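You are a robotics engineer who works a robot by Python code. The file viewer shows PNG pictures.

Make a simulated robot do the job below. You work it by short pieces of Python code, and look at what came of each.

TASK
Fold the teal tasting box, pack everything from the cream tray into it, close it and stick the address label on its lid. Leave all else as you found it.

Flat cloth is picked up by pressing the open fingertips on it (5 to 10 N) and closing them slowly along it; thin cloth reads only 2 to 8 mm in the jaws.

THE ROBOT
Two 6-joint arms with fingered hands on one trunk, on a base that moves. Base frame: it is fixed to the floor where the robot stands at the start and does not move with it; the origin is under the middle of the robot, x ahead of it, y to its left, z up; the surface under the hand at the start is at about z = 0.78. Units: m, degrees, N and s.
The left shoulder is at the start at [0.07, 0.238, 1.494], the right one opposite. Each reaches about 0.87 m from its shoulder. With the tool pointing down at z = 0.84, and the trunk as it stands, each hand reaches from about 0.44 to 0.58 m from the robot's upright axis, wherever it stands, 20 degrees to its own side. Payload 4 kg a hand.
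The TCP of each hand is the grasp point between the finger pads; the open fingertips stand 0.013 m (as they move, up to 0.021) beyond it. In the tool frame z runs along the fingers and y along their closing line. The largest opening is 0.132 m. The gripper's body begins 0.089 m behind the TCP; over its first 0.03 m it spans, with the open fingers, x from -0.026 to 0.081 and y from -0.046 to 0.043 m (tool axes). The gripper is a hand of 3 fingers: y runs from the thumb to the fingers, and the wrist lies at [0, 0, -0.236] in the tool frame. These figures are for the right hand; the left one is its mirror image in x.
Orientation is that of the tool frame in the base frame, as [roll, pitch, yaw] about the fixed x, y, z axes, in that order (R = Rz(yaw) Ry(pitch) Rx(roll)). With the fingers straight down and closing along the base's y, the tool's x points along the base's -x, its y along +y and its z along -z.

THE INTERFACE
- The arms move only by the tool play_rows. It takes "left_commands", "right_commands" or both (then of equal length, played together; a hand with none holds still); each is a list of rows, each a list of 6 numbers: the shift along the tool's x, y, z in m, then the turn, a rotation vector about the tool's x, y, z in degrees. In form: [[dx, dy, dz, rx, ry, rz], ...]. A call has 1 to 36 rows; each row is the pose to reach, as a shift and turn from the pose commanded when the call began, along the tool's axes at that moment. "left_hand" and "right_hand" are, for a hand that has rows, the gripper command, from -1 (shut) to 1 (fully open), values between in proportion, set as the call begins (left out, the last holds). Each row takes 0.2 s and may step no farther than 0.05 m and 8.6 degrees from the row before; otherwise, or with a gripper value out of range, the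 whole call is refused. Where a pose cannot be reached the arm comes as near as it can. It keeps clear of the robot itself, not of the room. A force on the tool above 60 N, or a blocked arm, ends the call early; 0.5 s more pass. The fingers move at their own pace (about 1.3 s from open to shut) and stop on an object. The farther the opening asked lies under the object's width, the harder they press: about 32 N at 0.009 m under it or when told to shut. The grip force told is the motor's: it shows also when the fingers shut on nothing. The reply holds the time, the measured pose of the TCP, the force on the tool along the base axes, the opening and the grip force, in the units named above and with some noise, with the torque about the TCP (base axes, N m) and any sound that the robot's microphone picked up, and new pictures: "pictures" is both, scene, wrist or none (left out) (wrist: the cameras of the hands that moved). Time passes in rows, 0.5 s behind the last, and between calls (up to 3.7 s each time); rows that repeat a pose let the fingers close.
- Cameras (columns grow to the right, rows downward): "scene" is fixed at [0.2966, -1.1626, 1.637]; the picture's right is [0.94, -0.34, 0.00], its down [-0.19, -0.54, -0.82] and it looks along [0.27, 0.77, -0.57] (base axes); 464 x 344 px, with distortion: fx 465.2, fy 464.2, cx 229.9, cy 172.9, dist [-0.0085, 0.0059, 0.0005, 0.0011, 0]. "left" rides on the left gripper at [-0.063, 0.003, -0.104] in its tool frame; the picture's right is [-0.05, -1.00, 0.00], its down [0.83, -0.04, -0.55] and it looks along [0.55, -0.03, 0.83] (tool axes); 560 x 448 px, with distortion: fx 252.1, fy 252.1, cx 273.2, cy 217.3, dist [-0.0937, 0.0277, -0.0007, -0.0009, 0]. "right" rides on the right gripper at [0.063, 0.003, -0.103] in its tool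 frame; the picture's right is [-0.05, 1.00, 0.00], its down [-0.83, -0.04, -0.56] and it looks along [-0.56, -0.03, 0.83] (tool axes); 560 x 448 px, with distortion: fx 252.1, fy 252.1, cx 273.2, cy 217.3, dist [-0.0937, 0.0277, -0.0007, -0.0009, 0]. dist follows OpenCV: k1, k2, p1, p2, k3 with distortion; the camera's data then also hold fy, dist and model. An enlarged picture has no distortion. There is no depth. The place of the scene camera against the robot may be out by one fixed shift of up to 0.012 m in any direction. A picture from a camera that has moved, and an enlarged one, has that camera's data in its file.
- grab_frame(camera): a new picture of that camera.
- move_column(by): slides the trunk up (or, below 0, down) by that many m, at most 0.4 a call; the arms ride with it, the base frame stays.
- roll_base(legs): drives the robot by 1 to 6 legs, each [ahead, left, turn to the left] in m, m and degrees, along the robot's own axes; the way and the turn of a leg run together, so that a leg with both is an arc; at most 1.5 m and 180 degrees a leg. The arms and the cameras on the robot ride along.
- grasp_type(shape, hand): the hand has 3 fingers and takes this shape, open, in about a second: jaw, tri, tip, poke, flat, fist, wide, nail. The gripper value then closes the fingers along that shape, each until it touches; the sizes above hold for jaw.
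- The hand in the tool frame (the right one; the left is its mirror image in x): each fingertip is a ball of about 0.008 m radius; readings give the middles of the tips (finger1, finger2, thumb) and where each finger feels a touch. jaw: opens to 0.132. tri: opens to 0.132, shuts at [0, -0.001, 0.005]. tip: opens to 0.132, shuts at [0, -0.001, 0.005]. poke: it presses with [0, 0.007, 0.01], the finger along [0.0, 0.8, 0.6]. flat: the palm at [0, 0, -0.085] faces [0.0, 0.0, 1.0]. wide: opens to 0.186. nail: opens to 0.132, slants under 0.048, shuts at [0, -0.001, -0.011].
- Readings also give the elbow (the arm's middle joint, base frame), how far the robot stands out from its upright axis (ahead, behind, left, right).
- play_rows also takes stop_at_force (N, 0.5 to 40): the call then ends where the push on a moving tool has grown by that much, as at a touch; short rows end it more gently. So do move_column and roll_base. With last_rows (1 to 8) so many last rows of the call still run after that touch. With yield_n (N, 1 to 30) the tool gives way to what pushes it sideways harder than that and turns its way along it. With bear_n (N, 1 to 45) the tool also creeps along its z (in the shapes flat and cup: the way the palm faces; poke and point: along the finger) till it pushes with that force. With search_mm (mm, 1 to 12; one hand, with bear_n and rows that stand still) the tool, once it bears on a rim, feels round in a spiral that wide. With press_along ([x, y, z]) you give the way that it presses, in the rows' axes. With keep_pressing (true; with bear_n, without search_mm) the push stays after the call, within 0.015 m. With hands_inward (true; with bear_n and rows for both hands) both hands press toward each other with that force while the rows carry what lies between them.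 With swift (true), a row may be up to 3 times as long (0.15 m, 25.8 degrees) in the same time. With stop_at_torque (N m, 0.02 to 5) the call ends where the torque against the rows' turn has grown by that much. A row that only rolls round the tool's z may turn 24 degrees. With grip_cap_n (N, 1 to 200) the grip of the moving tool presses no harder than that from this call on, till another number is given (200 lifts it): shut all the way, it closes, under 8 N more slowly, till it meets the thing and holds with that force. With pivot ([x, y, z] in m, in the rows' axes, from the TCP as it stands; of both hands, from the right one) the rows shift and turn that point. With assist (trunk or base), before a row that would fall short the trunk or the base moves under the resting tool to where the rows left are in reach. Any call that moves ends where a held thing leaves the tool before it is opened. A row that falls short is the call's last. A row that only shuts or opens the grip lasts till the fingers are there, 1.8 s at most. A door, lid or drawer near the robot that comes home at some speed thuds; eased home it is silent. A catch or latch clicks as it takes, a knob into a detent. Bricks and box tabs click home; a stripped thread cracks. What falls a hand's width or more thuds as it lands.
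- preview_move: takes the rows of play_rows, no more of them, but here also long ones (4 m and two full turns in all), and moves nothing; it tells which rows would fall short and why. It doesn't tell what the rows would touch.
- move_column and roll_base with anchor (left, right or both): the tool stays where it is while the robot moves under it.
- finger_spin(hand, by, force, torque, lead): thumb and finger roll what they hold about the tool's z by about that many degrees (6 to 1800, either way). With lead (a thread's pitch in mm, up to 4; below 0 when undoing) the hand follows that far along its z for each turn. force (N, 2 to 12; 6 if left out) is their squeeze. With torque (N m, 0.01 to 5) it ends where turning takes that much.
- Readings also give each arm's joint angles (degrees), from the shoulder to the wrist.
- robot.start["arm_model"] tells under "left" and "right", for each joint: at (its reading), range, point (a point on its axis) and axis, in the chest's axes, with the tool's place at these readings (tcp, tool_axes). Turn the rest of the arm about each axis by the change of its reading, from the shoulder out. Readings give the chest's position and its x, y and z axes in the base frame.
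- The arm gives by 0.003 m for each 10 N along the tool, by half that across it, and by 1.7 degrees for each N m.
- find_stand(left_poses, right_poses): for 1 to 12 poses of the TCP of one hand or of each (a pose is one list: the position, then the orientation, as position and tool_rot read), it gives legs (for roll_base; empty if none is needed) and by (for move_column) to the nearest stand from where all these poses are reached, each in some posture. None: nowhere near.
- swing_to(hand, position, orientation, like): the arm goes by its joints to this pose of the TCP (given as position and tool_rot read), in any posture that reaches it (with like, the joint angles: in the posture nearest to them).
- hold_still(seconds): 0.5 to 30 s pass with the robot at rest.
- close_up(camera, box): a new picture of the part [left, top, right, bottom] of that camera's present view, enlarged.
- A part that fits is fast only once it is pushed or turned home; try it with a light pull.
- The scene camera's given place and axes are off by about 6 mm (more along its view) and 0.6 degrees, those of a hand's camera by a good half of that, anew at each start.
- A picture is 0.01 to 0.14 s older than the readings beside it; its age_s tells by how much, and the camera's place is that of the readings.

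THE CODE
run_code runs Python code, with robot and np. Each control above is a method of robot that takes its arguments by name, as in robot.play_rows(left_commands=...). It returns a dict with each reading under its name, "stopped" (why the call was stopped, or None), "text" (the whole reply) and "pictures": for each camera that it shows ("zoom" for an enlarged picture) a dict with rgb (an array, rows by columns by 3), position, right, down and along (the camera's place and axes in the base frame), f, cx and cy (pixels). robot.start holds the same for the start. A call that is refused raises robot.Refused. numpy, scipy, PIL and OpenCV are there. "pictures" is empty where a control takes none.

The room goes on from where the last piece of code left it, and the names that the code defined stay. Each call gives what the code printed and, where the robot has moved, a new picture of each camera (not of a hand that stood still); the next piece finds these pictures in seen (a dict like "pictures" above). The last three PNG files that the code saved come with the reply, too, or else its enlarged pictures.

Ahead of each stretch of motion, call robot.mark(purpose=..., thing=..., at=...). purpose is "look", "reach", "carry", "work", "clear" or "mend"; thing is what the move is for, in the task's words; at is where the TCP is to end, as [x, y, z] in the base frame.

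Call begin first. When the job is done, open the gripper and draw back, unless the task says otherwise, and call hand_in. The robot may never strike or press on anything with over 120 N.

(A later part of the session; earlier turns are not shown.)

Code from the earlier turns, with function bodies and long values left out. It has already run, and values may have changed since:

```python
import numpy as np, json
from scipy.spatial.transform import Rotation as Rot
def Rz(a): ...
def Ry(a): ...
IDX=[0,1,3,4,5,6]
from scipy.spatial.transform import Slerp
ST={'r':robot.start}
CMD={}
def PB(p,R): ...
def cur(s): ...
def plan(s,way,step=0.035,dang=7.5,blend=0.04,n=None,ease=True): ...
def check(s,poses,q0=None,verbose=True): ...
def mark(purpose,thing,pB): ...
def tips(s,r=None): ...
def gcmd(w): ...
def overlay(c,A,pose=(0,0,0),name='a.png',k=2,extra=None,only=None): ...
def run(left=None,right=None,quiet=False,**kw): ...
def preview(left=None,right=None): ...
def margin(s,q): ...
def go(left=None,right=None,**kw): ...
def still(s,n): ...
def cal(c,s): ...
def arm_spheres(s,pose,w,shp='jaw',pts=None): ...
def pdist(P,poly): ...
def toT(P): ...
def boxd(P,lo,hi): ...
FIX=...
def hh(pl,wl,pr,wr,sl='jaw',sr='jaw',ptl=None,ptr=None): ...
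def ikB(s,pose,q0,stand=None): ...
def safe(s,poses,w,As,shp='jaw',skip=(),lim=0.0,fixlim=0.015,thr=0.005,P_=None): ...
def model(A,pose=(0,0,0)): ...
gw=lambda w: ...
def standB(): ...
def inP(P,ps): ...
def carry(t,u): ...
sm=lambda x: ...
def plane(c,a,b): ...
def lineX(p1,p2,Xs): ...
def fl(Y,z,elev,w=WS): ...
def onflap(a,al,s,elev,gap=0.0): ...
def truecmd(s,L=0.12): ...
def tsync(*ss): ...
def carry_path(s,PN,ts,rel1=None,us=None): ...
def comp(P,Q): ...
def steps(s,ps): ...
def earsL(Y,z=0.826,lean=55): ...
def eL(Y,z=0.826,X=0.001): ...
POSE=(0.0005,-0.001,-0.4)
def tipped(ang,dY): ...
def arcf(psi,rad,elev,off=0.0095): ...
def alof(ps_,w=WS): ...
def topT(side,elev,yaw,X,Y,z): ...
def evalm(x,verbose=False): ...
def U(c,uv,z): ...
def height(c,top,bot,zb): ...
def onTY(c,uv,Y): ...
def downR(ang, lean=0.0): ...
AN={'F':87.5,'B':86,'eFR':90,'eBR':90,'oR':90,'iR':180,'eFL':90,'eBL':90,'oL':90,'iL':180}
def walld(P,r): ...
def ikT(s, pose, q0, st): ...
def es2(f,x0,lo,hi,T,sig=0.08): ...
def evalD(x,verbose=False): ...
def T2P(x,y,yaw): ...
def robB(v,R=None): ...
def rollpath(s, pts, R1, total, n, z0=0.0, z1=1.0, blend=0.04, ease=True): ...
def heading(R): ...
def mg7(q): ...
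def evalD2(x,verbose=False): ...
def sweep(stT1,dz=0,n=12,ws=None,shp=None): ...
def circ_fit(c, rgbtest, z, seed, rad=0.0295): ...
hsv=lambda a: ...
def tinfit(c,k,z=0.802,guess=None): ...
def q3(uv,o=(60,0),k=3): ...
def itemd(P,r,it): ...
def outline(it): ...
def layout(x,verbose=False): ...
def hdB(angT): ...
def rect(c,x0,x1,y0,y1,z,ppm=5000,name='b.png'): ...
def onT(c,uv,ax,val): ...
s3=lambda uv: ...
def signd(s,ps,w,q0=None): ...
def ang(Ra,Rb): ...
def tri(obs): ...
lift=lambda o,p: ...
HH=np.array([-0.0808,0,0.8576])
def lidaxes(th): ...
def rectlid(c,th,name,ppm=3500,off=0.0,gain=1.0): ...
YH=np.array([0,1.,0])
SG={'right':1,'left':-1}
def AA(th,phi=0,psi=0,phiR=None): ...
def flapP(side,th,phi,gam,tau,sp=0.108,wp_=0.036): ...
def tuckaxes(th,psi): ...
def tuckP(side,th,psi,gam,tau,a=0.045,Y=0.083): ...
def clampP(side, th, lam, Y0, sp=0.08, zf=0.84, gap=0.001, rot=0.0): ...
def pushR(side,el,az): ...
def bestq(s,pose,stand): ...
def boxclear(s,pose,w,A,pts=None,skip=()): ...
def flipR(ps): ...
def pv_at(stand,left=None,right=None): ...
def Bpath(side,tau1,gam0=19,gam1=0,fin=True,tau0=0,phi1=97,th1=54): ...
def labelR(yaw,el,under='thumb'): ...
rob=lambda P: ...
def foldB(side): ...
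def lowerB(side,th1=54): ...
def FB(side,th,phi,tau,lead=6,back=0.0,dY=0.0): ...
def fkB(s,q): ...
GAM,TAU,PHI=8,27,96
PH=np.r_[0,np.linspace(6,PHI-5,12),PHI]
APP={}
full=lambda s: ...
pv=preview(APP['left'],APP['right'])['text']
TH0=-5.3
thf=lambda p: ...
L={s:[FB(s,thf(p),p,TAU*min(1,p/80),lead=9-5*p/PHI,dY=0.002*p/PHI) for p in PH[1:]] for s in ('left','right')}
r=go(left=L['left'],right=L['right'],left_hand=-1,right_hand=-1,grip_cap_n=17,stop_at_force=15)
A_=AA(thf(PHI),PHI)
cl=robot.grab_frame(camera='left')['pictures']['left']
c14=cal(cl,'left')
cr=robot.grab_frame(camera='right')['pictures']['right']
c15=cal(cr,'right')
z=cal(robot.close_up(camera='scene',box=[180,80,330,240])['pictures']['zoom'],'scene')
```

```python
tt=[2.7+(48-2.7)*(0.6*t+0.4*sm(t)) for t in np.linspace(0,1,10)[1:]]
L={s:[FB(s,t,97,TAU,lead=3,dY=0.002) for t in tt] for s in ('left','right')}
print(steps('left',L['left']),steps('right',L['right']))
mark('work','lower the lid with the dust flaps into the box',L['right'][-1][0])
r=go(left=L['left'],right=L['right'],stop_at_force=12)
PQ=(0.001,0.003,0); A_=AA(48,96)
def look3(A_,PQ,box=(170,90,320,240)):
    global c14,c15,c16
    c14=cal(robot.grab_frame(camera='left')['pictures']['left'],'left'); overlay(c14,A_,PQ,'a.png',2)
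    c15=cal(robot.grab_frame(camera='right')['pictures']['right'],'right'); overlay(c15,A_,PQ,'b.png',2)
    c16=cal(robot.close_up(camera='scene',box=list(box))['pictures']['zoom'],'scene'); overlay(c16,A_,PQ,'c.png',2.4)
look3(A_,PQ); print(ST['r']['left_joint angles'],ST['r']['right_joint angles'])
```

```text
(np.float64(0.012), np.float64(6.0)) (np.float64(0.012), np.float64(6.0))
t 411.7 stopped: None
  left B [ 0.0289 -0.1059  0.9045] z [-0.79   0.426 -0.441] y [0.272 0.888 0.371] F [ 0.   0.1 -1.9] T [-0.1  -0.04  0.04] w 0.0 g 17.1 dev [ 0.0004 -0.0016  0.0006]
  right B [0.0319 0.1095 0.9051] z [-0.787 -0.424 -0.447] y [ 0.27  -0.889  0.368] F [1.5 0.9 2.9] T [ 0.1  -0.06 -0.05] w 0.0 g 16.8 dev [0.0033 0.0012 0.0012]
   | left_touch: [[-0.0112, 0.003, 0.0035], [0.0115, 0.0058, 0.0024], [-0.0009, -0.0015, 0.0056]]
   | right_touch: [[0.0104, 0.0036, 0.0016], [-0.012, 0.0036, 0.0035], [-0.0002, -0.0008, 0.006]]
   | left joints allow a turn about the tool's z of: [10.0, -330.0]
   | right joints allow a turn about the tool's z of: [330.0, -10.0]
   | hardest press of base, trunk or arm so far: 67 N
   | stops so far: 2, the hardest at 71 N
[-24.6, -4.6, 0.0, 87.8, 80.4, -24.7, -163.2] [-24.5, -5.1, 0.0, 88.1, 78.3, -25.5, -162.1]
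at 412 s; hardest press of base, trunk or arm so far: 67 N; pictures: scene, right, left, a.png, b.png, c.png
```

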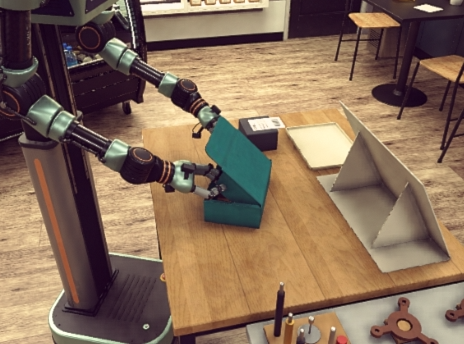

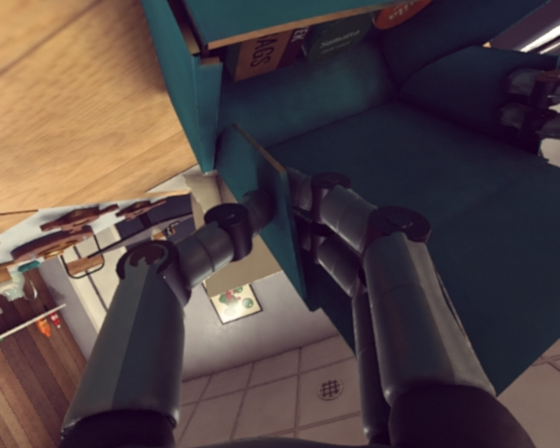

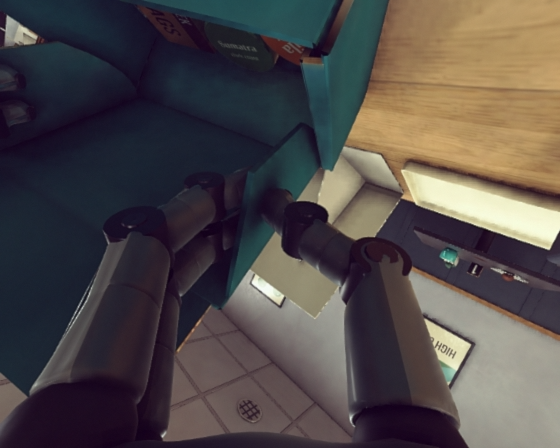

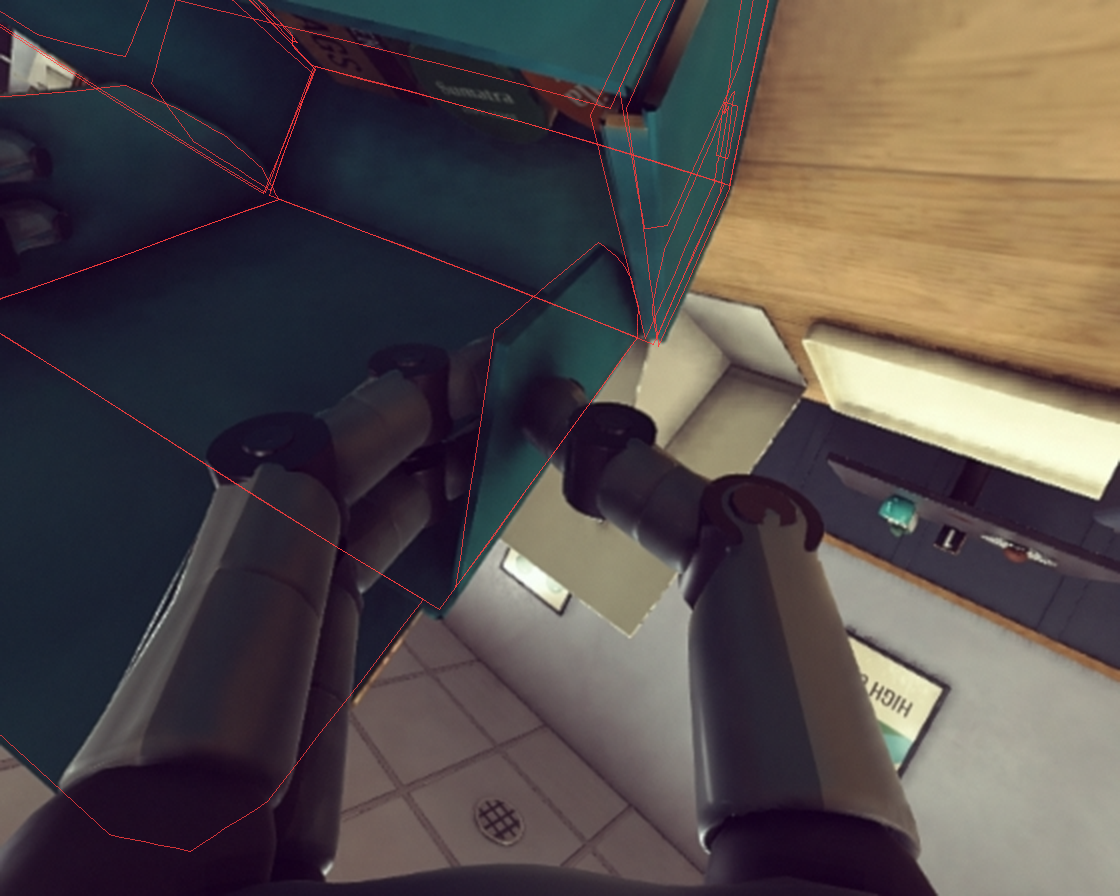

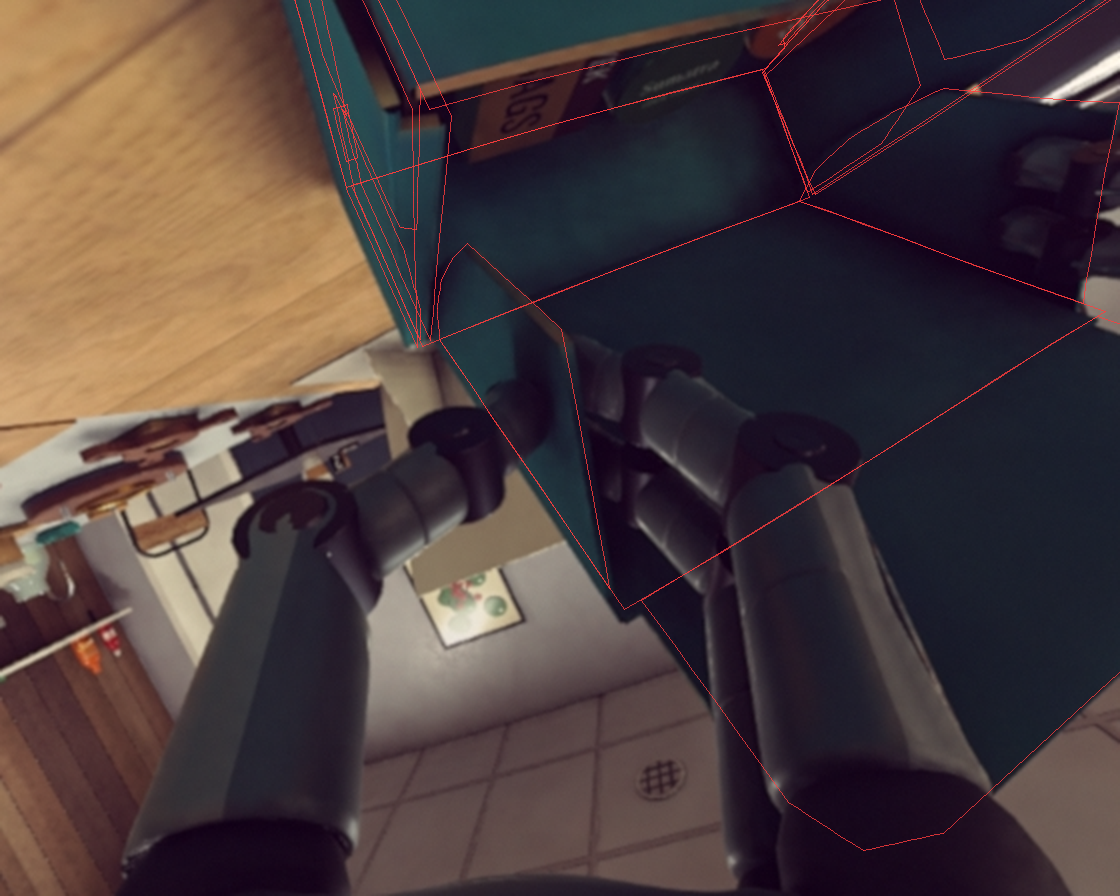

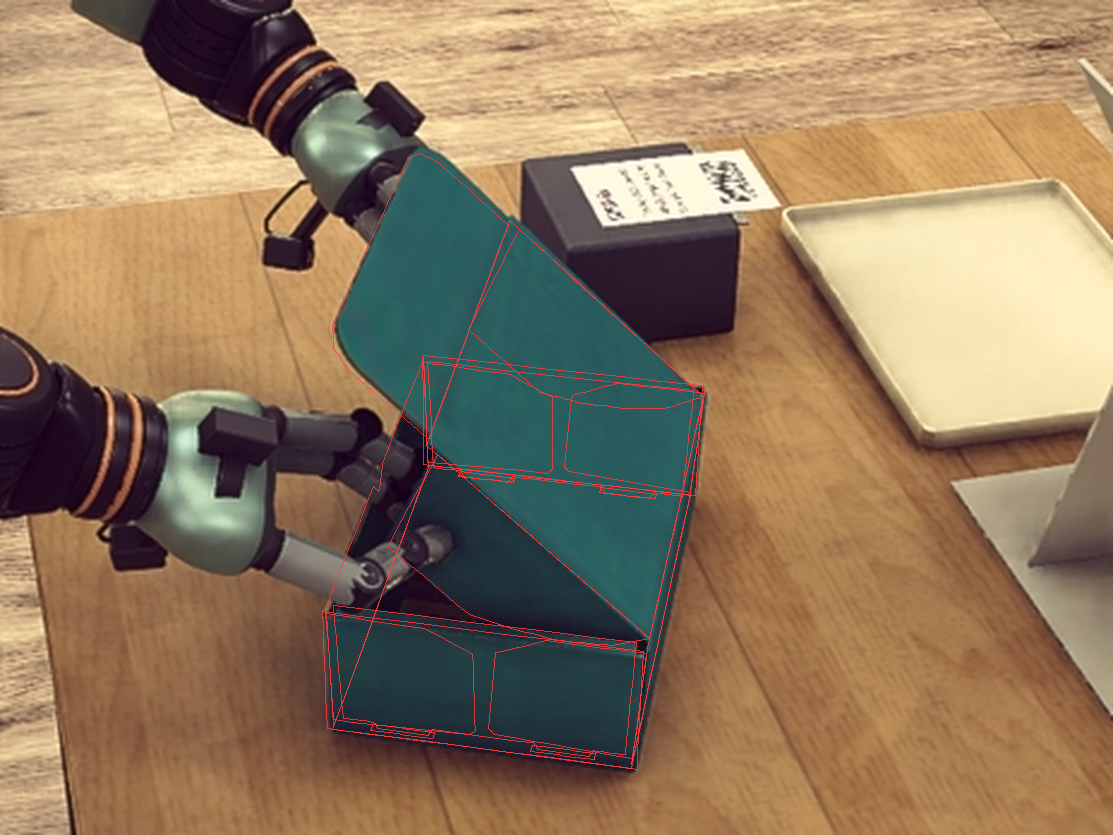

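```python
tsync(); print(cur('left')[0],cur('right')[0])
def sh(ps,P): return inP(P,ps)
PQ=(0.001,0.002,0)
s_,n_=lidaxes(48)
a0=FB('left',48,90,25,lead=3,dY=0.002)
a1=(a0[0]+0.034*s_+0.003*n_-0.002*YH,a0[1])
tp=sh(tuckP('left',48,0,0,8,a=0.042,Y=0.083),PQ); tpre=(tp[0]-tp[1][:,2]*0.045,tp[1])
print('turn',ang(a0[1],tp[1]),a0[0],a1[0],tpre[0],tp[0])
S_=Slerp([0,1],Rot.from_matrix([a0[1],tp[1]]))
a2=(a1[0]+0.012*s_-0.046*YH,S_(0.28).as_matrix()); a3=((a2[0]+tpre[0])/2-0.008*YH,S_(0.68).as_matrix())
_s=CMD['left']; CMD['left']=PB(*a0)
LP=plan('left',[a1,a2,a3,tpre],step=0.022,dang=8,blend=0.012); CMD['left']=_s
p0,R0=cur('left'); S0=Slerp([0,1],Rot.from_matrix([R0,a0[1]]))
LP=[(p0+(a0[0]-p0)*u,S0(u).as_matrix()) for u in (0.5,1,1)]+LP
print(len(LP),steps('left',LP)); o=check('left',LP)
A_=AA(48,89)
for p,(q,pt) in zip(LP,o):
    n,P,r=arm_spheres('left',p,0.024,'jaw',pt); Mm=model(A_,PQ); d={k:pdist(P,Mm[k])-r for k in ('lid','T','dR','oR','iR','F')}; k=min(d,key=lambda k:d[k].min())
    print(p[0].round(3),q[IDX].round(),k,n[d[k].argmin()],round(d[k].min()*1000,1),'disp %.3f'%(boxd(toT(P),*FIX['disp'])-r).min())
```

```text
[ 0.02829021 -0.10363321  0.90413944] [0.02852238 0.10842596 0.90410539]
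turn 108.45718207033002 [ 0.0284931  -0.1089154   0.90396963] [ 0.05576742 -0.1109154   0.92449064] [ 0.05470968 -0.12994868  0.99066793] [ 0.0589003  -0.08538662  0.98601377]
20 (np.float64(0.021), np.float64(7.6))
left rows 20 min margin 4.3 err 0.0000 jump 15 end q [  10.   14.   53.   94. -100.  -76.]
[ 0.028 -0.106  0.904] [ -24.   -5.   88.   74.  -25. -160.] dR thtip 7.8 disp 0.100
[ 0.028 -0.109  0.904] [ -24.   -4.   90.   68.  -26. -157.] dR fatip 8.6 disp 0.099
[ 0.028 -0.109  0.904] [ -24.   -4.   90.   68.  -26. -157.] dR fatip 8.6 disp 0.099
[ 0.037 -0.11   0.91 ] [ -26.   -5.   92.   67.  -26. -156.] dR fatip 8.0 disp 0.105
[ 0.054 -0.111  0.923] [ -30.   -5.   97.   65.  -27. -154.] dR thtip 13.1 disp 0.119
[ 0.058 -0.122  0.926] [ -29.   -1.  100.   59.  -32. -139.] dR fatip 13.5 disp 0.114
[ 0.06  -0.133  0.928] [ -28.    4.  101.   59.  -38. -128.] dR fatip 16.9 disp 0.107
[ 0.062 -0.145  0.93 ] [ -26.    9.  101.   61.  -43. -119.] T fa1 24.1 disp 0.101
[ 0.064 -0.156  0.932] [ -24.   13.   99.   65.  -48. -113.] T fa1 34.6 disp 0.097
[ 0.064 -0.156  0.937] [ -21.   15.   98.   68.  -54. -107.] lid fatip 34.4 disp 0.097
[ 0.063 -0.155  0.942] [ -18.   17.   96.   71.  -60. -102.] lid fatip 33.1 disp 0.098
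[ 0.062 -0.154  0.947] [-15.  18.  93.  75. -65. -98.] lid fatip 32.5 disp 0.099
[ 0.061 -0.153  0.952] [-12.  18.  89.  78. -70. -95.] T fctip 31.2 disp 0.100
[ 0.06  -0.152  0.957] [ -9.  18.  84.  81. -76. -91.] T fctip 28.7 disp 0.102
[ 0.06  -0.151  0.962] [ -5.  18.  79.  84. -81. -88.] T fctip 26.9 disp 0.104
[ 0.058 -0.146  0.969] [ -2.  18.  74.  87. -86. -85.] T fctip 23.3 disp 0.108
[ 0.057 -0.142  0.975] [  2.  17.  69.  89. -90. -82.] T fctip 21.8 disp 0.113
[ 0.056 -0.137  0.981] [  5.  16.  63.  91. -94. -79.] T fctip 22.4 disp 0.113
[ 0.055 -0.132  0.988] [  8.  15.  56.  93. -98. -77.] T fctip 25.0 disp 0.104
[ 0.055 -0.13   0.991] [  10.   14.   53.   94. -100.  -76.] T thtip 21.6 disp 0.097
at 412 s; hardest press of base, trunk or arm so far: 67 N; pictures: scene
```

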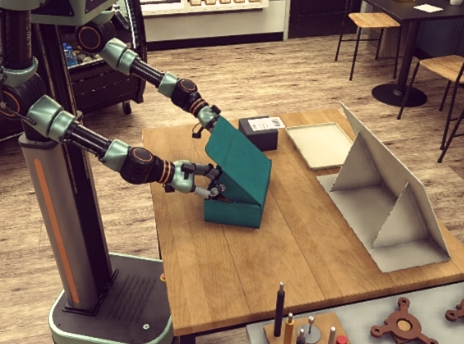

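```python
p0,R0=cur('right'); b0=FB('right',48,91,22,lead=6,dY=0.002); S0=Slerp([0,1],Rot.from_matrix([R0,b0[1]]))
RP=[(p0+(b0[0]-p0)*u,S0(u).as_matrix()) for u in (0.5,1,1)]
check('right',RP)
mark('clear','left dust flap, now held by the side wall',LP[2][0])
r=go(left=LP[:3],right=RP,left_hand=gw(0.024),right_hand=-1,grip_cap_n=9)
look3(AA(48,89),PQ)
```

```text
right rows 3 min margin 1.8 err 0.0000 jump 6 end q [ -25.   -7.   89.   67.  -22. -156.]
t 413.3 stopped: None
  left B [ 0.0294 -0.1088  0.9037] z [-0.766  0.418 -0.488] y [0.32  0.907 0.275] F [-0.  -0.1 -0.1] T [-0.    0.02  0.01] w 0.0242 g 0.0 dev [ 0.0009  0.0001 -0.0003]
  right B [0.0324 0.1131 0.9043] z [-0.798 -0.356 -0.486] y [ 0.238 -0.927  0.288] F [1.2 0.3 3.1] T [ 0.07 -0.05  0.01] w 0.0 g 8.7 dev [0.0038 0.0012 0.0004]
   | right_touch: [[0.0115, 0.0017, 0.0034], [-0.0112, 0.0033, 0.0039], [0.0007, -0.0014, 0.0057]]
   | left joints allow a turn about the tool's z of: [10.0, -330.0]
   | right joints allow a turn about the tool's z of: [330.0, -10.0]
   | hardest press of base, trunk or arm so far: 67 N
   | stops so far: 2, the hardest at 71 N
at 413 s; hardest press of base, trunk or arm so far: 67 N; pictures: scene, right, left, a.png, b.png, c.png
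```

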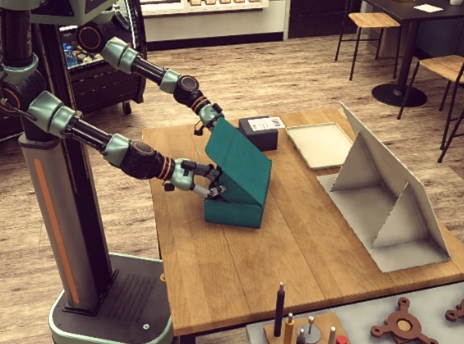

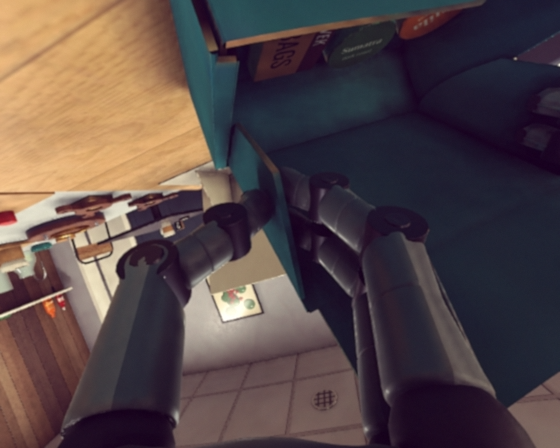

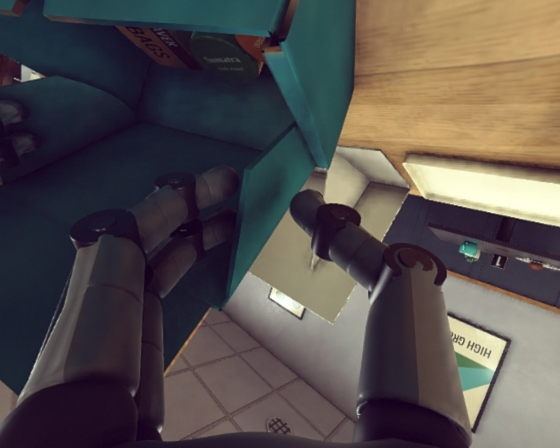

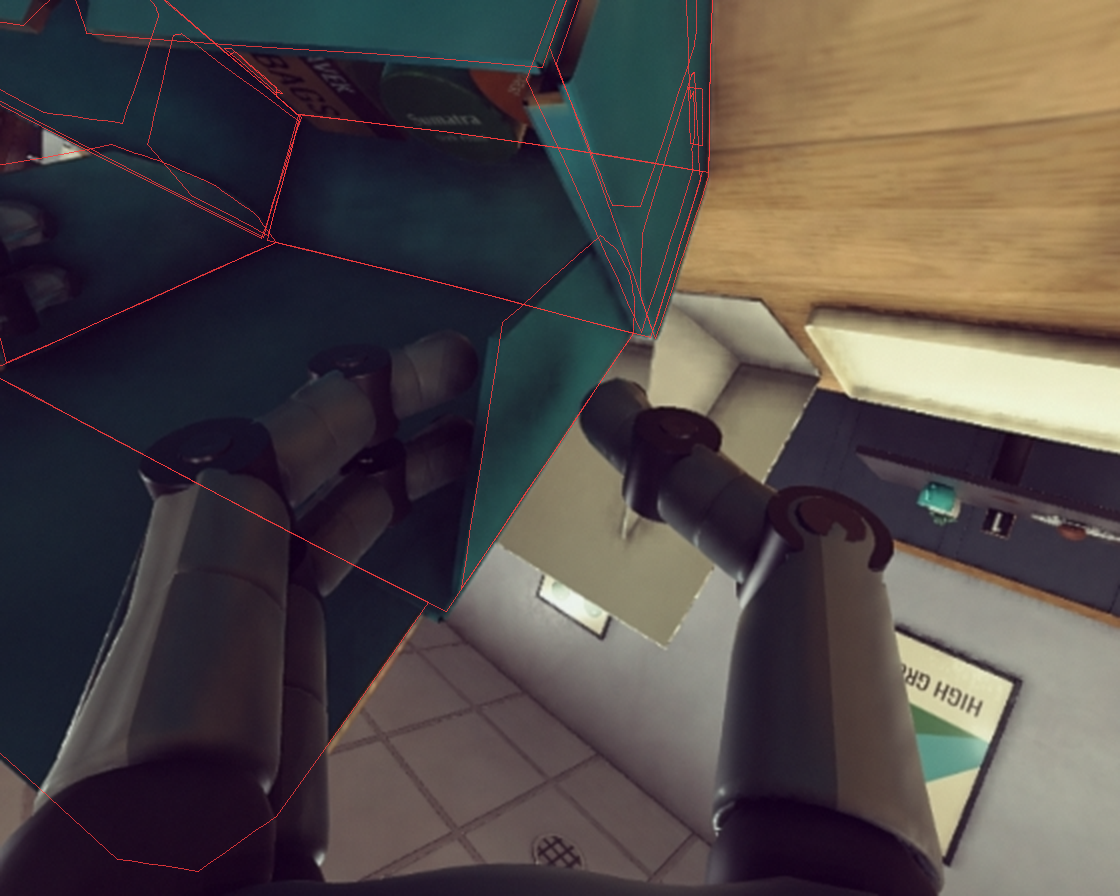

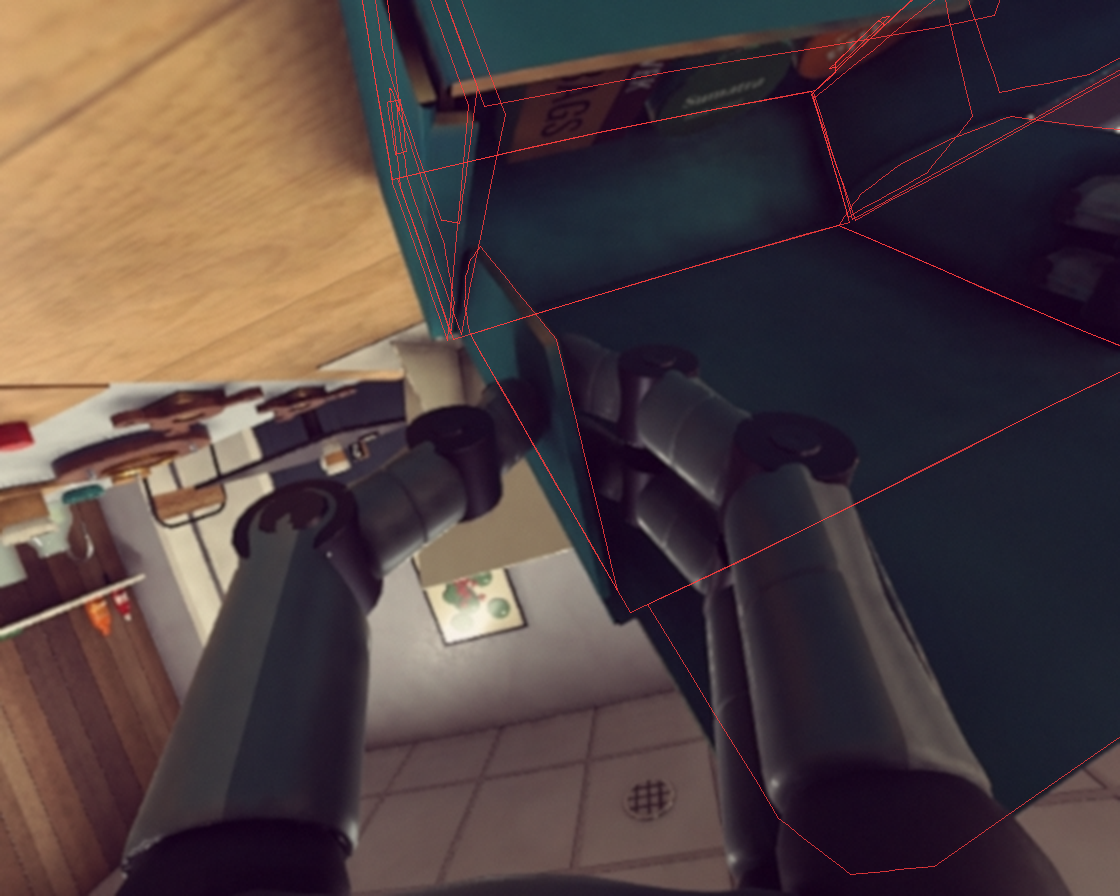

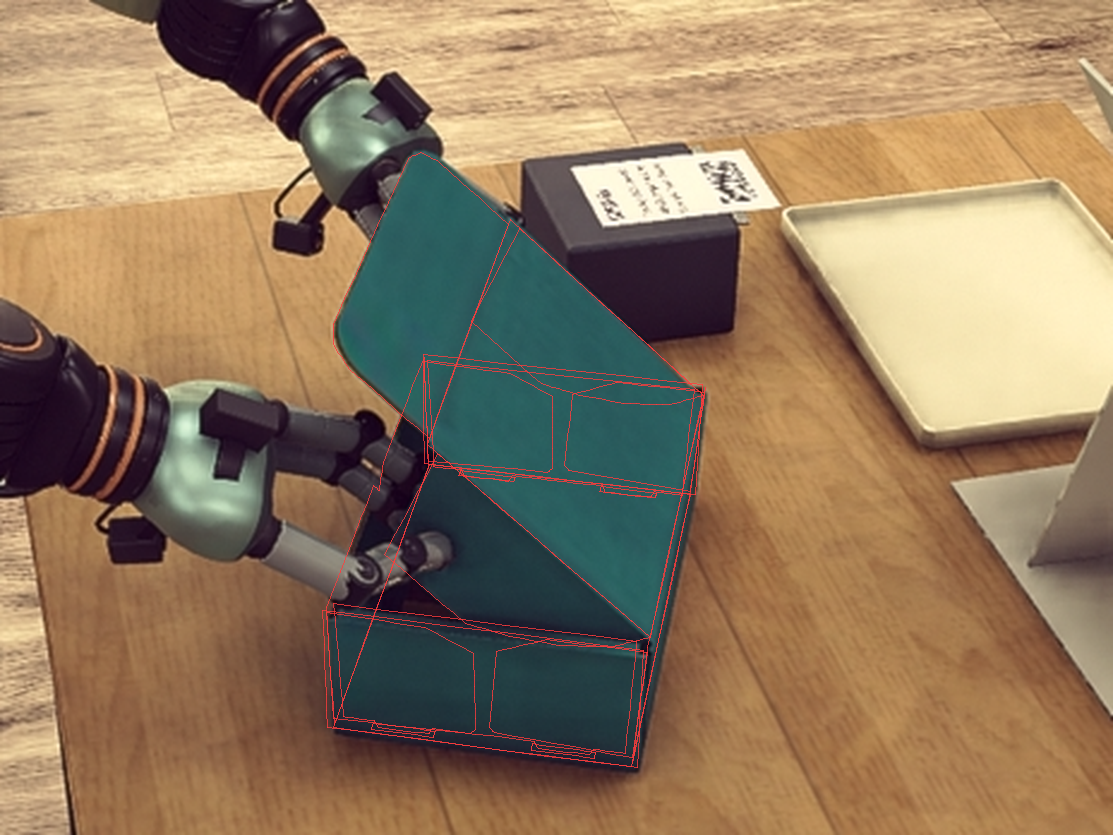

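```python
PQ=(0.001,0.003,0.3)
tp=sh(tuckP('left',48,0,0,8,a=0.042,Y=0.083),PQ); tpre=(tp[0]-tp[1][:,2]*0.04,tp[1])
S_=Slerp([0,1],Rot.from_matrix([a0[1],tp[1]]))
a2=(a1[0]+0.012*s_-0.036*YH,S_(0.25).as_matrix()); a3=((a2[0]+tpre[0])/2-0.008*YH,S_(0.68).as_matrix())
LP=plan('left',[a1,a2,a3,tpre,tp],step=0.022,dang=8.2,blend=0.014)
o=check('left',LP); print(len(LP),steps('left',LP)); dmin=[]
for p,(q,pt) in zip(LP,o):
    n,P,r=arm_spheres('left',p,0.024,'jaw',pt); Mm=model(AA(48,89),PQ); dmin.append(round(min((pdist(P,Mm[k])-r).min() for k in ('lid','T','dR','oR','iR','F'))*1000))
print(dmin)
if min(dmin)>5:
    mark('reach','tuck flap of the lid',tp[0])
    r=go(left=LP)
    if r and r['stopped'] is None and np.abs(r['left_force']).max()<3:
        c14=cal(robot.grab_frame(camera='left')['pictures']['left'],'left'); overlay(c14,AA(48,89),PQ,'a.png',2)
```

```text
left rows 18 min margin 4.4 err 0.0000 jump 16 end q [  8.   9.  56.  90. -97. -74.]
18 (np.float64(0.021), np.float64(8.0))
[7, 13, 13, 17, 23, 27, 27, 26, 25, 23, 21, 18, 16, 17, 20, 11, 8, 10]
t 417.4 stopped: None
  left B [ 0.0585 -0.085   0.9853] z [ 0.088  0.99  -0.106] y [-0.662  0.138  0.737] F [-0.2 -0.4  0.2] T [-0.03 -0.02 -0.03] w 0.0242 g 0.0 dev [-0.0009 -0.0009 -0.0007]
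  right B [0.0317 0.1131 0.9039] z [-0.799 -0.358 -0.484] y [ 0.24  -0.927  0.289] F [0.9 0.6 3.1] T [ 0.08 -0.02  0.02] w 0.0 g 9.1 dev [ 0.0031  0.0011 -0.    ]
   | right_touch: [[0.0107, 0.0011, 0.0034], [-0.0114, 0.0036, 0.0045], [0.0011, -0.0014, 0.0062]]
   | left joints allow a turn about the tool's z of: [90.0, -240.0]
   | hardest press of base, trunk or arm so far: 67 N
   | stops so far: 2, the hardest at 71 N
at 417 s; hardest press of base, trunk or arm so far: 67 N; pictures: scene, left, a.png
```

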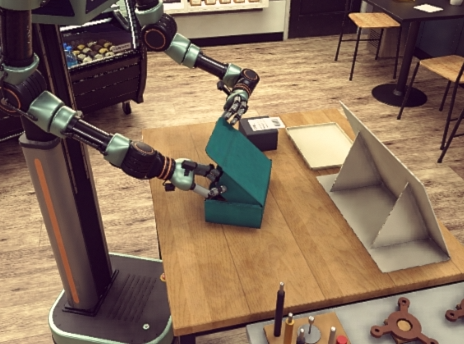

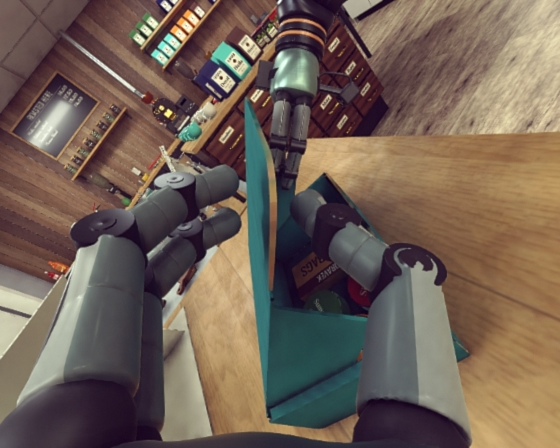

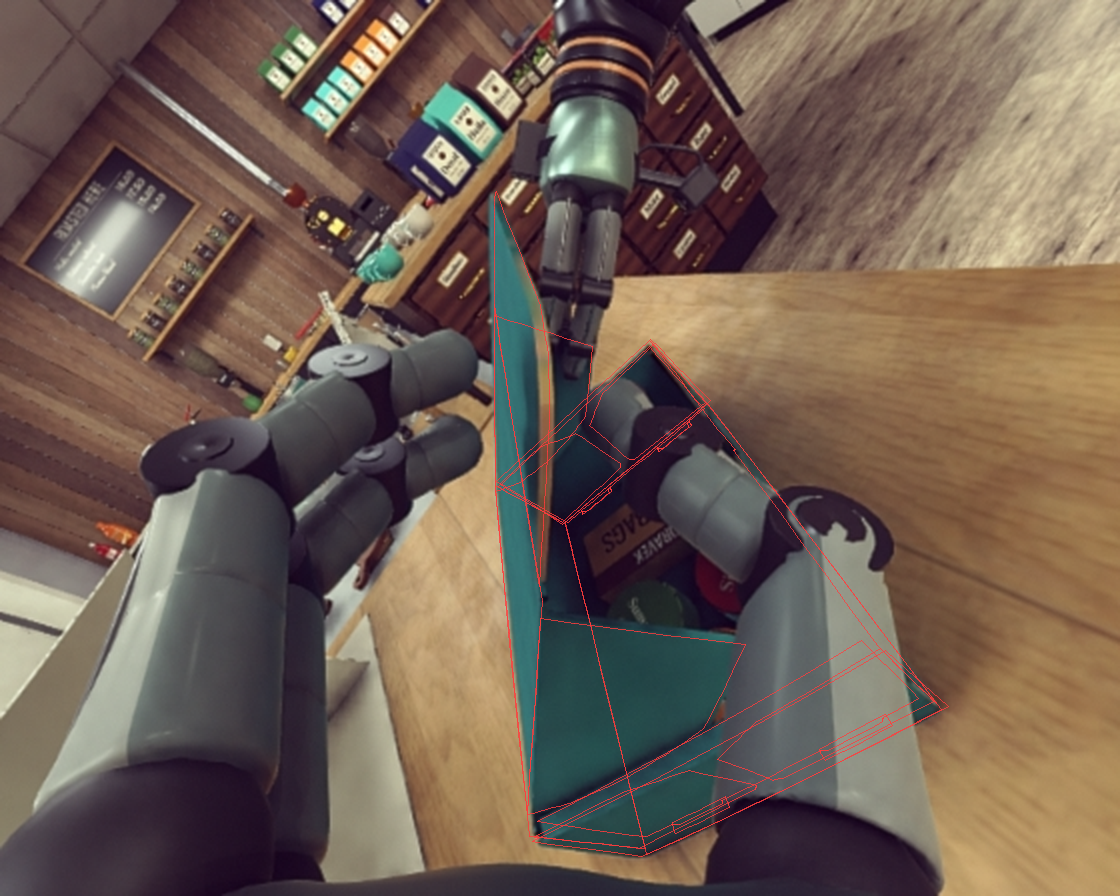

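```python
ZLOW=1.30; dzc=standB()[3]-ZLOW
CLP,WC=clampP('right',55,60,0.02,sp=0.085,zf=0.843); CLP=sh(CLP,PQ); print(CLP[0],WC)
hi=(CLP[0]+[-0.004,0,dzc+0.014],CLP[1])
p0,R0=cur('right'); b1=(p0+0.034*s_+0.003*n_+0.002*YH+[-0.002,0,0],R0)
q_hi,e,_=ikB('right',hi,[39,-1,0,37,63,-103,26]); print(q_hi.round(),e,margin('right',q_hi))
Sx=Slerp([0,1],Rot.from_matrix([R0,sh(tuckP('right',48,0,0,8),PQ)[1]]))
b2=(b1[0]+0.008*s_+0.05*YH,Sx(0.18).as_matrix())
RX=[(p0,R0)]+plan('right',[b1,b2],step=0.022,dang=8.2,blend=0.014); o=check('right',RX); 
def dlist(s,ps,o,w,A_,P_,keys=('lid','T','dR','dL','oR','iR','oL','iL','F','B')):
    out=[]
    for i,(p,(q,pt)) in enumerate(zip(ps,o)):
        n,P,r=arm_spheres(s,p,w[i] if isinstance(w,(list,np.ndarray)) else w,'jaw',pt); Mm=model(A_[i] if isinstance(A_,list) else A_,P_); d={k:pdist(P,Mm[k])-r for k in keys}; k=min(d,key=lambda k:d[k].min()); out.append('%s-%s %d'%(n[d[k].argmin()],k,round(d[k].min()*1000)))
    return out
print(len(RX),dlist('right',RX,o,0.026,AA(48,89),PQ))
qa=o[-1][0]; N=11; RT_=[]
for i in range(1,N+1):
    t=i/N; u=0.7*t+0.3*sm(t); q=qa+(q_hi-qa)*u; p,R=fkB('right',q); ctl=np.array([0.02,0.25,1.06]); p=(1-u)**2*b2[0]+2*u*(1-u)*ctl+u*u*hi[0]; RT_.append((p,R))
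RT_[-1]=hi; o2=check('right',RT_,q0=qa); print(dlist('right',RT_,o2,WC,AA(48,89),PQ)); print(min(signd('right',RT_,WC,qa)))
Rr=Rot.from_matrix([b2[1]]+[k[1] for k in RT_]); print(np.degrees((Rr[:-1].inv()*Rr[1:]).magnitude()).round(1))
print(min(hh(tp,0.003,b,WC)[::-1] for b in RT_+[CLP]))
```

```text
[-0.05918761  0.02614928  0.88065888] 0.09192631769284766
[  38.   -1.    0.   41.   63. -105.   28.] 1.113468448329746e-05 9.974710750227274
right rows 6 min margin 1.5 err 0.0000 jump 17 end q [ -28.    8.  101.   60.  -38. -118.]
6 ['thtip-dL 10', 'fatip-dL 10', 'thtip-dL 14', 'fatip-dL 12', 'fatip-dL 25', 'fatip-dL 34']
right rows 11 min margin 10.0 err 0.0000 jump 16 end q [  38.   -1.   41.   63. -105.   28.]
['fctip-T 14', 'fctip-T 31', 'fctip-T 61', 'thtip-lid 87', 'thtip-T 73', 'thtip-T 58', 'thtip-T 57', 'thtip-T 72', 'thtip-T 96', 'thtip-T 119', 'fatip-lid 128']
(207, 'fc1')
[11.7 13.6 15.2 16.2 16.7 16.7 16.3 15.5 14.3 12.7 10.8]
(np.float64(119.0), 'thtip', 'fatip')
at 417 s; hardest press of base, trunk or arm so far: 67 N; pictures: none, as the robot has not moved
```

```python
mark('reach','tuck flap of the lid',tp[0])
r=run(left=still('left',1),left_hand=-1,grip_cap_n=26)
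tl=r.get('left_touch'); print(tl)
if r['left_finger_force']>15:
    mark('clear','right dust flap, now held by the side wall',b2[0])
    r=go(right=RX,right_hand=gcmd(0.026))
    look3(AA(48,89),PQ)
```

```text
t 419.5 stopped: None
  left B [ 0.0601 -0.0828  0.9861] z [ 0.082  0.991 -0.105] y [-0.664  0.133  0.736] F [-0.5  1.   0.5] T [ 0.01 -0.04  0.03] w 0.0003 g 26.1 dev [0.0007 0.0013 0.0001]
  right B [0.0313 0.1132 0.904 ] z [-0.799 -0.358 -0.484] y [ 0.24  -0.927  0.289] F [0.1 1.1 3.6] T [ 0.11  0.01 -0.02] w 0.0 g 9.2 dev [0.0027 0.0012 0.0001]
   | left_mean force: [-0.08, -0.27, 0.15]
   | left_touch: [[-0.0116, 0.0012, 0.0053], [0.0111, 0.001, 0.0051], [0.0002, -0.0017, 0.0036]]
   | right_mean force: [-1.09, 0.61, 2.54]
   | right_touch: [[0.0107, 0.0012, 0.0028], [-0.0111, 0.0036, 0.0042], [0.0011, -0.0022, 0.0063]]
   | left joints allow a turn about the tool's z of: [90.0, -240.0]
   | hardest press of base, trunk or arm so far: 67 N
   | stops so far: 2, the hardest at 71 N
[[-0.0116, 0.0012, 0.0053], [0.0111, 0.001, 0.0051], [0.0002, -0.0017, 0.0036]]
t 422.2 stopped: None
  left B [ 0.0599 -0.0834  0.9861] z [ 0.085  0.991 -0.102] y [-0.662  0.133  0.737] F [0.8 1.  1.8] T [0.07 0.04 0.03] w 0.0003 g 25.7 dev [0.0005 0.0007 0.0001]
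  right B [0.0597 0.1641 0.9281] z [-0.633 -0.499 -0.592] y [ 0.163 -0.834  0.528] F [-0.5 -0.2 -0.6] T [ 0.01  0.01 -0.02] w 0.0257 g 0.1 dev [-0.0001  0.0002 -0.0017]
   | left_touch: [[-0.0118, 0.0017, 0.0054], [0.0109, 0.0013, 0.0042], [0.0005, -0.0024, 0.0028]]
   | right joints allow a turn about the tool's z of: [290.0, -50.0]
   | hardest press of base, trunk or arm so far: 67 N
   | stops so far: 2, the hardest at 71 N
at 422 s; hardest press of base, trunk or arm so far: 67 N; pictures: scene, right, left, a.png, b.png, c.png
```

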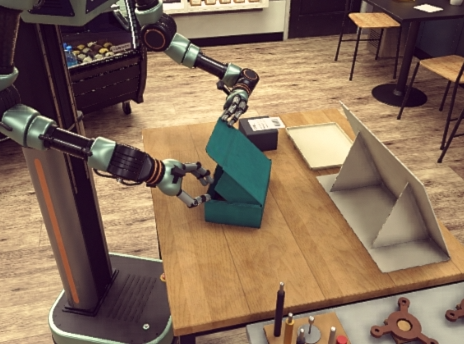

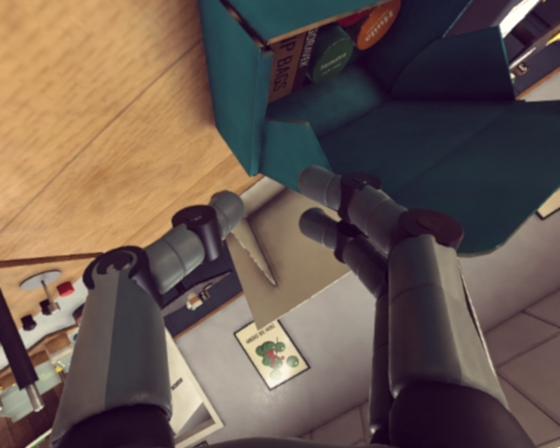

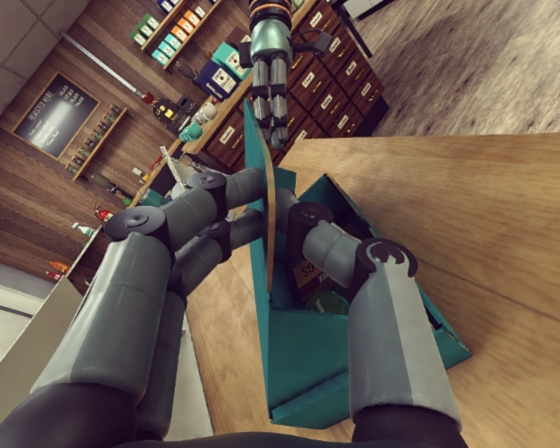

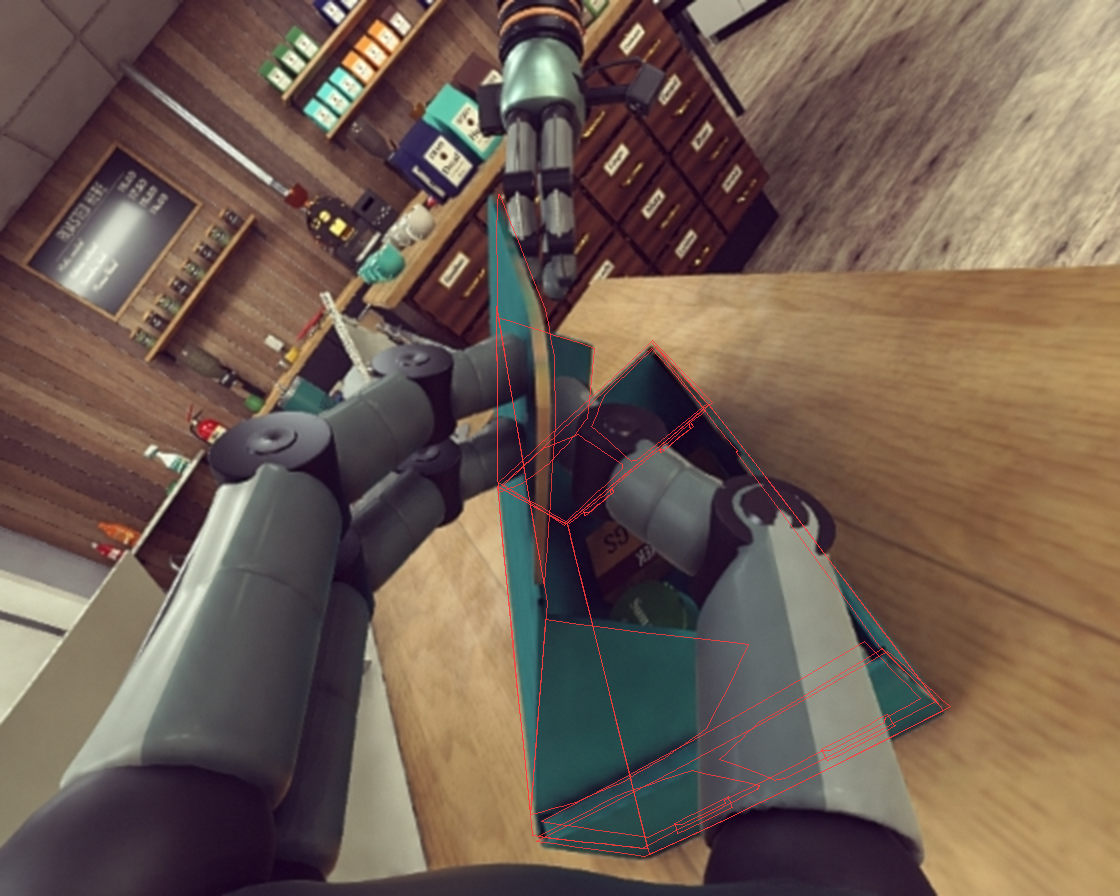

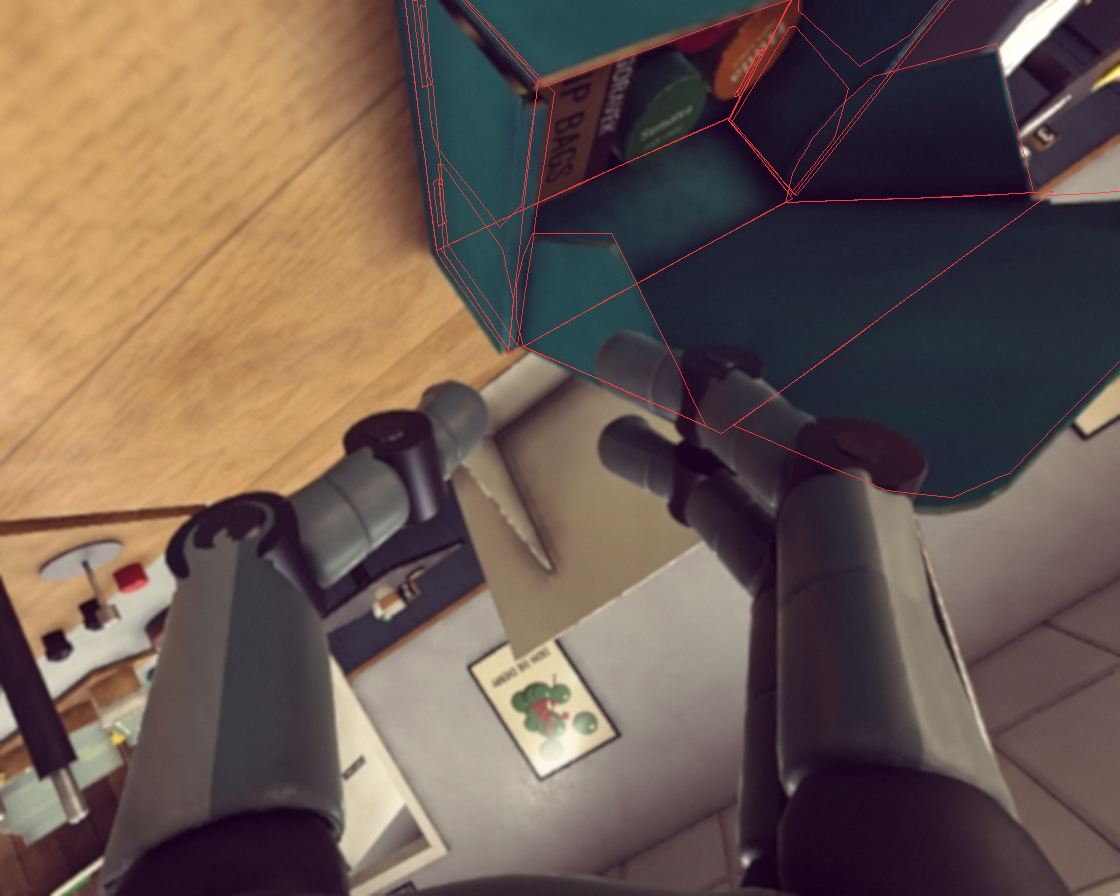

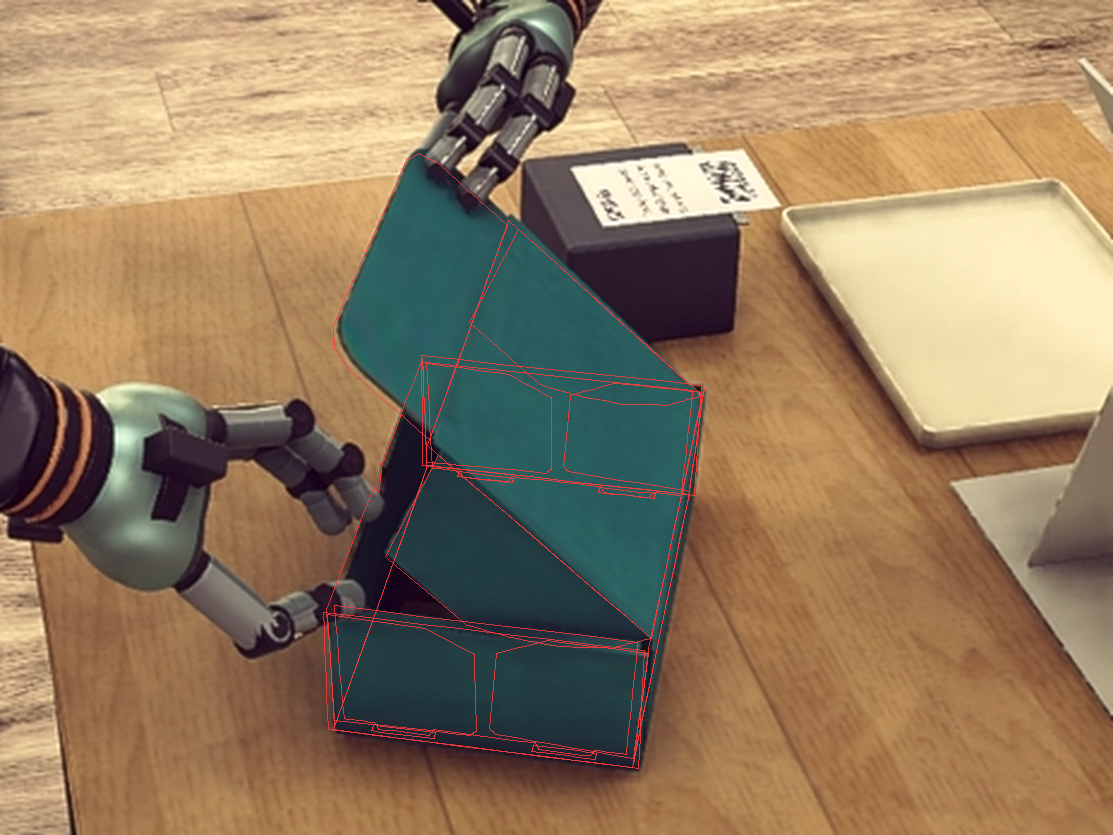

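```python
tsync()
def rotH(ps,deg,P=None):
    P=PQ if P is None else P; c=Rz(P[2])@HH+[P[0],P[1],0]; Q=Rz(P[2])@Ry(deg)@Rz(-P[2]); return c+Q@(ps[0]-c),Q@ps[1]
l0=cur('left'); LR=[rotH(l0,7.5*sm((i-2)/8)) for i in range(1,12)]
check('left',LR); check('right',RT_); print(steps('right',RT_))
pv=preview(LR,RT_)['text']; print(pv[:40])
if pv.startswith('every row'):
    mark('reach','back wall and lid of the teal box, to steady them',CLP[0])
    r=run(left=LR,right=RT_,right_hand=gcmd(WC),swift=True)
    look3(AA(55,89),PQ)
```

```text
left rows 11 min margin 18.1 err 0.0000 jump 2 end q [  6.   9.  56.  90. -96. -85.]
right rows 11 min margin 10.0 err 0.0000 jump 16 end q [  38.   -1.   42.   63. -105.   28.]
(np.float64(0.034), np.float64(16.7))
every row is in reach
left fingertips at
t 425.1 stopped: None
  left B [ 0.0742 -0.0845  0.9667] z [ 0.074  0.991 -0.116] y [-0.566  0.137  0.813] F [-1.3 -1.   1.9] T [0.05 0.05 0.07] w 0.0003 g 25.6 dev [-0.0007  0.0001  0.0006]
  right B [-0.0639  0.0228  1.0759] z [ 0.339 -0.866 -0.368] y [-0.741 -0.005 -0.672] F [-0.6  0.4 -0.3] T [0.03 0.02 0.02] w 0.0918 g 0.1 dev [-0.0007 -0.0033  0.0015]
   | left_touch: [[-0.012, 0.0004, 0.004], [0.0118, 0.0025, 0.0048], [0.0006, -0.0017, 0.0026]]
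   | left joints allow a turn about the tool's z of: [80.0, -250.0]
   | right joints allow a turn about the tool's z of: [140.0, -200.0]
   | hardest press of base, trunk or arm so far: 67 N
   | stops so far: 2, the hardest at 71 N
at 425 s; hardest press of base, trunk or arm so far: 67 N; pictures: scene, right, left, a.png, b.png, c.png
```

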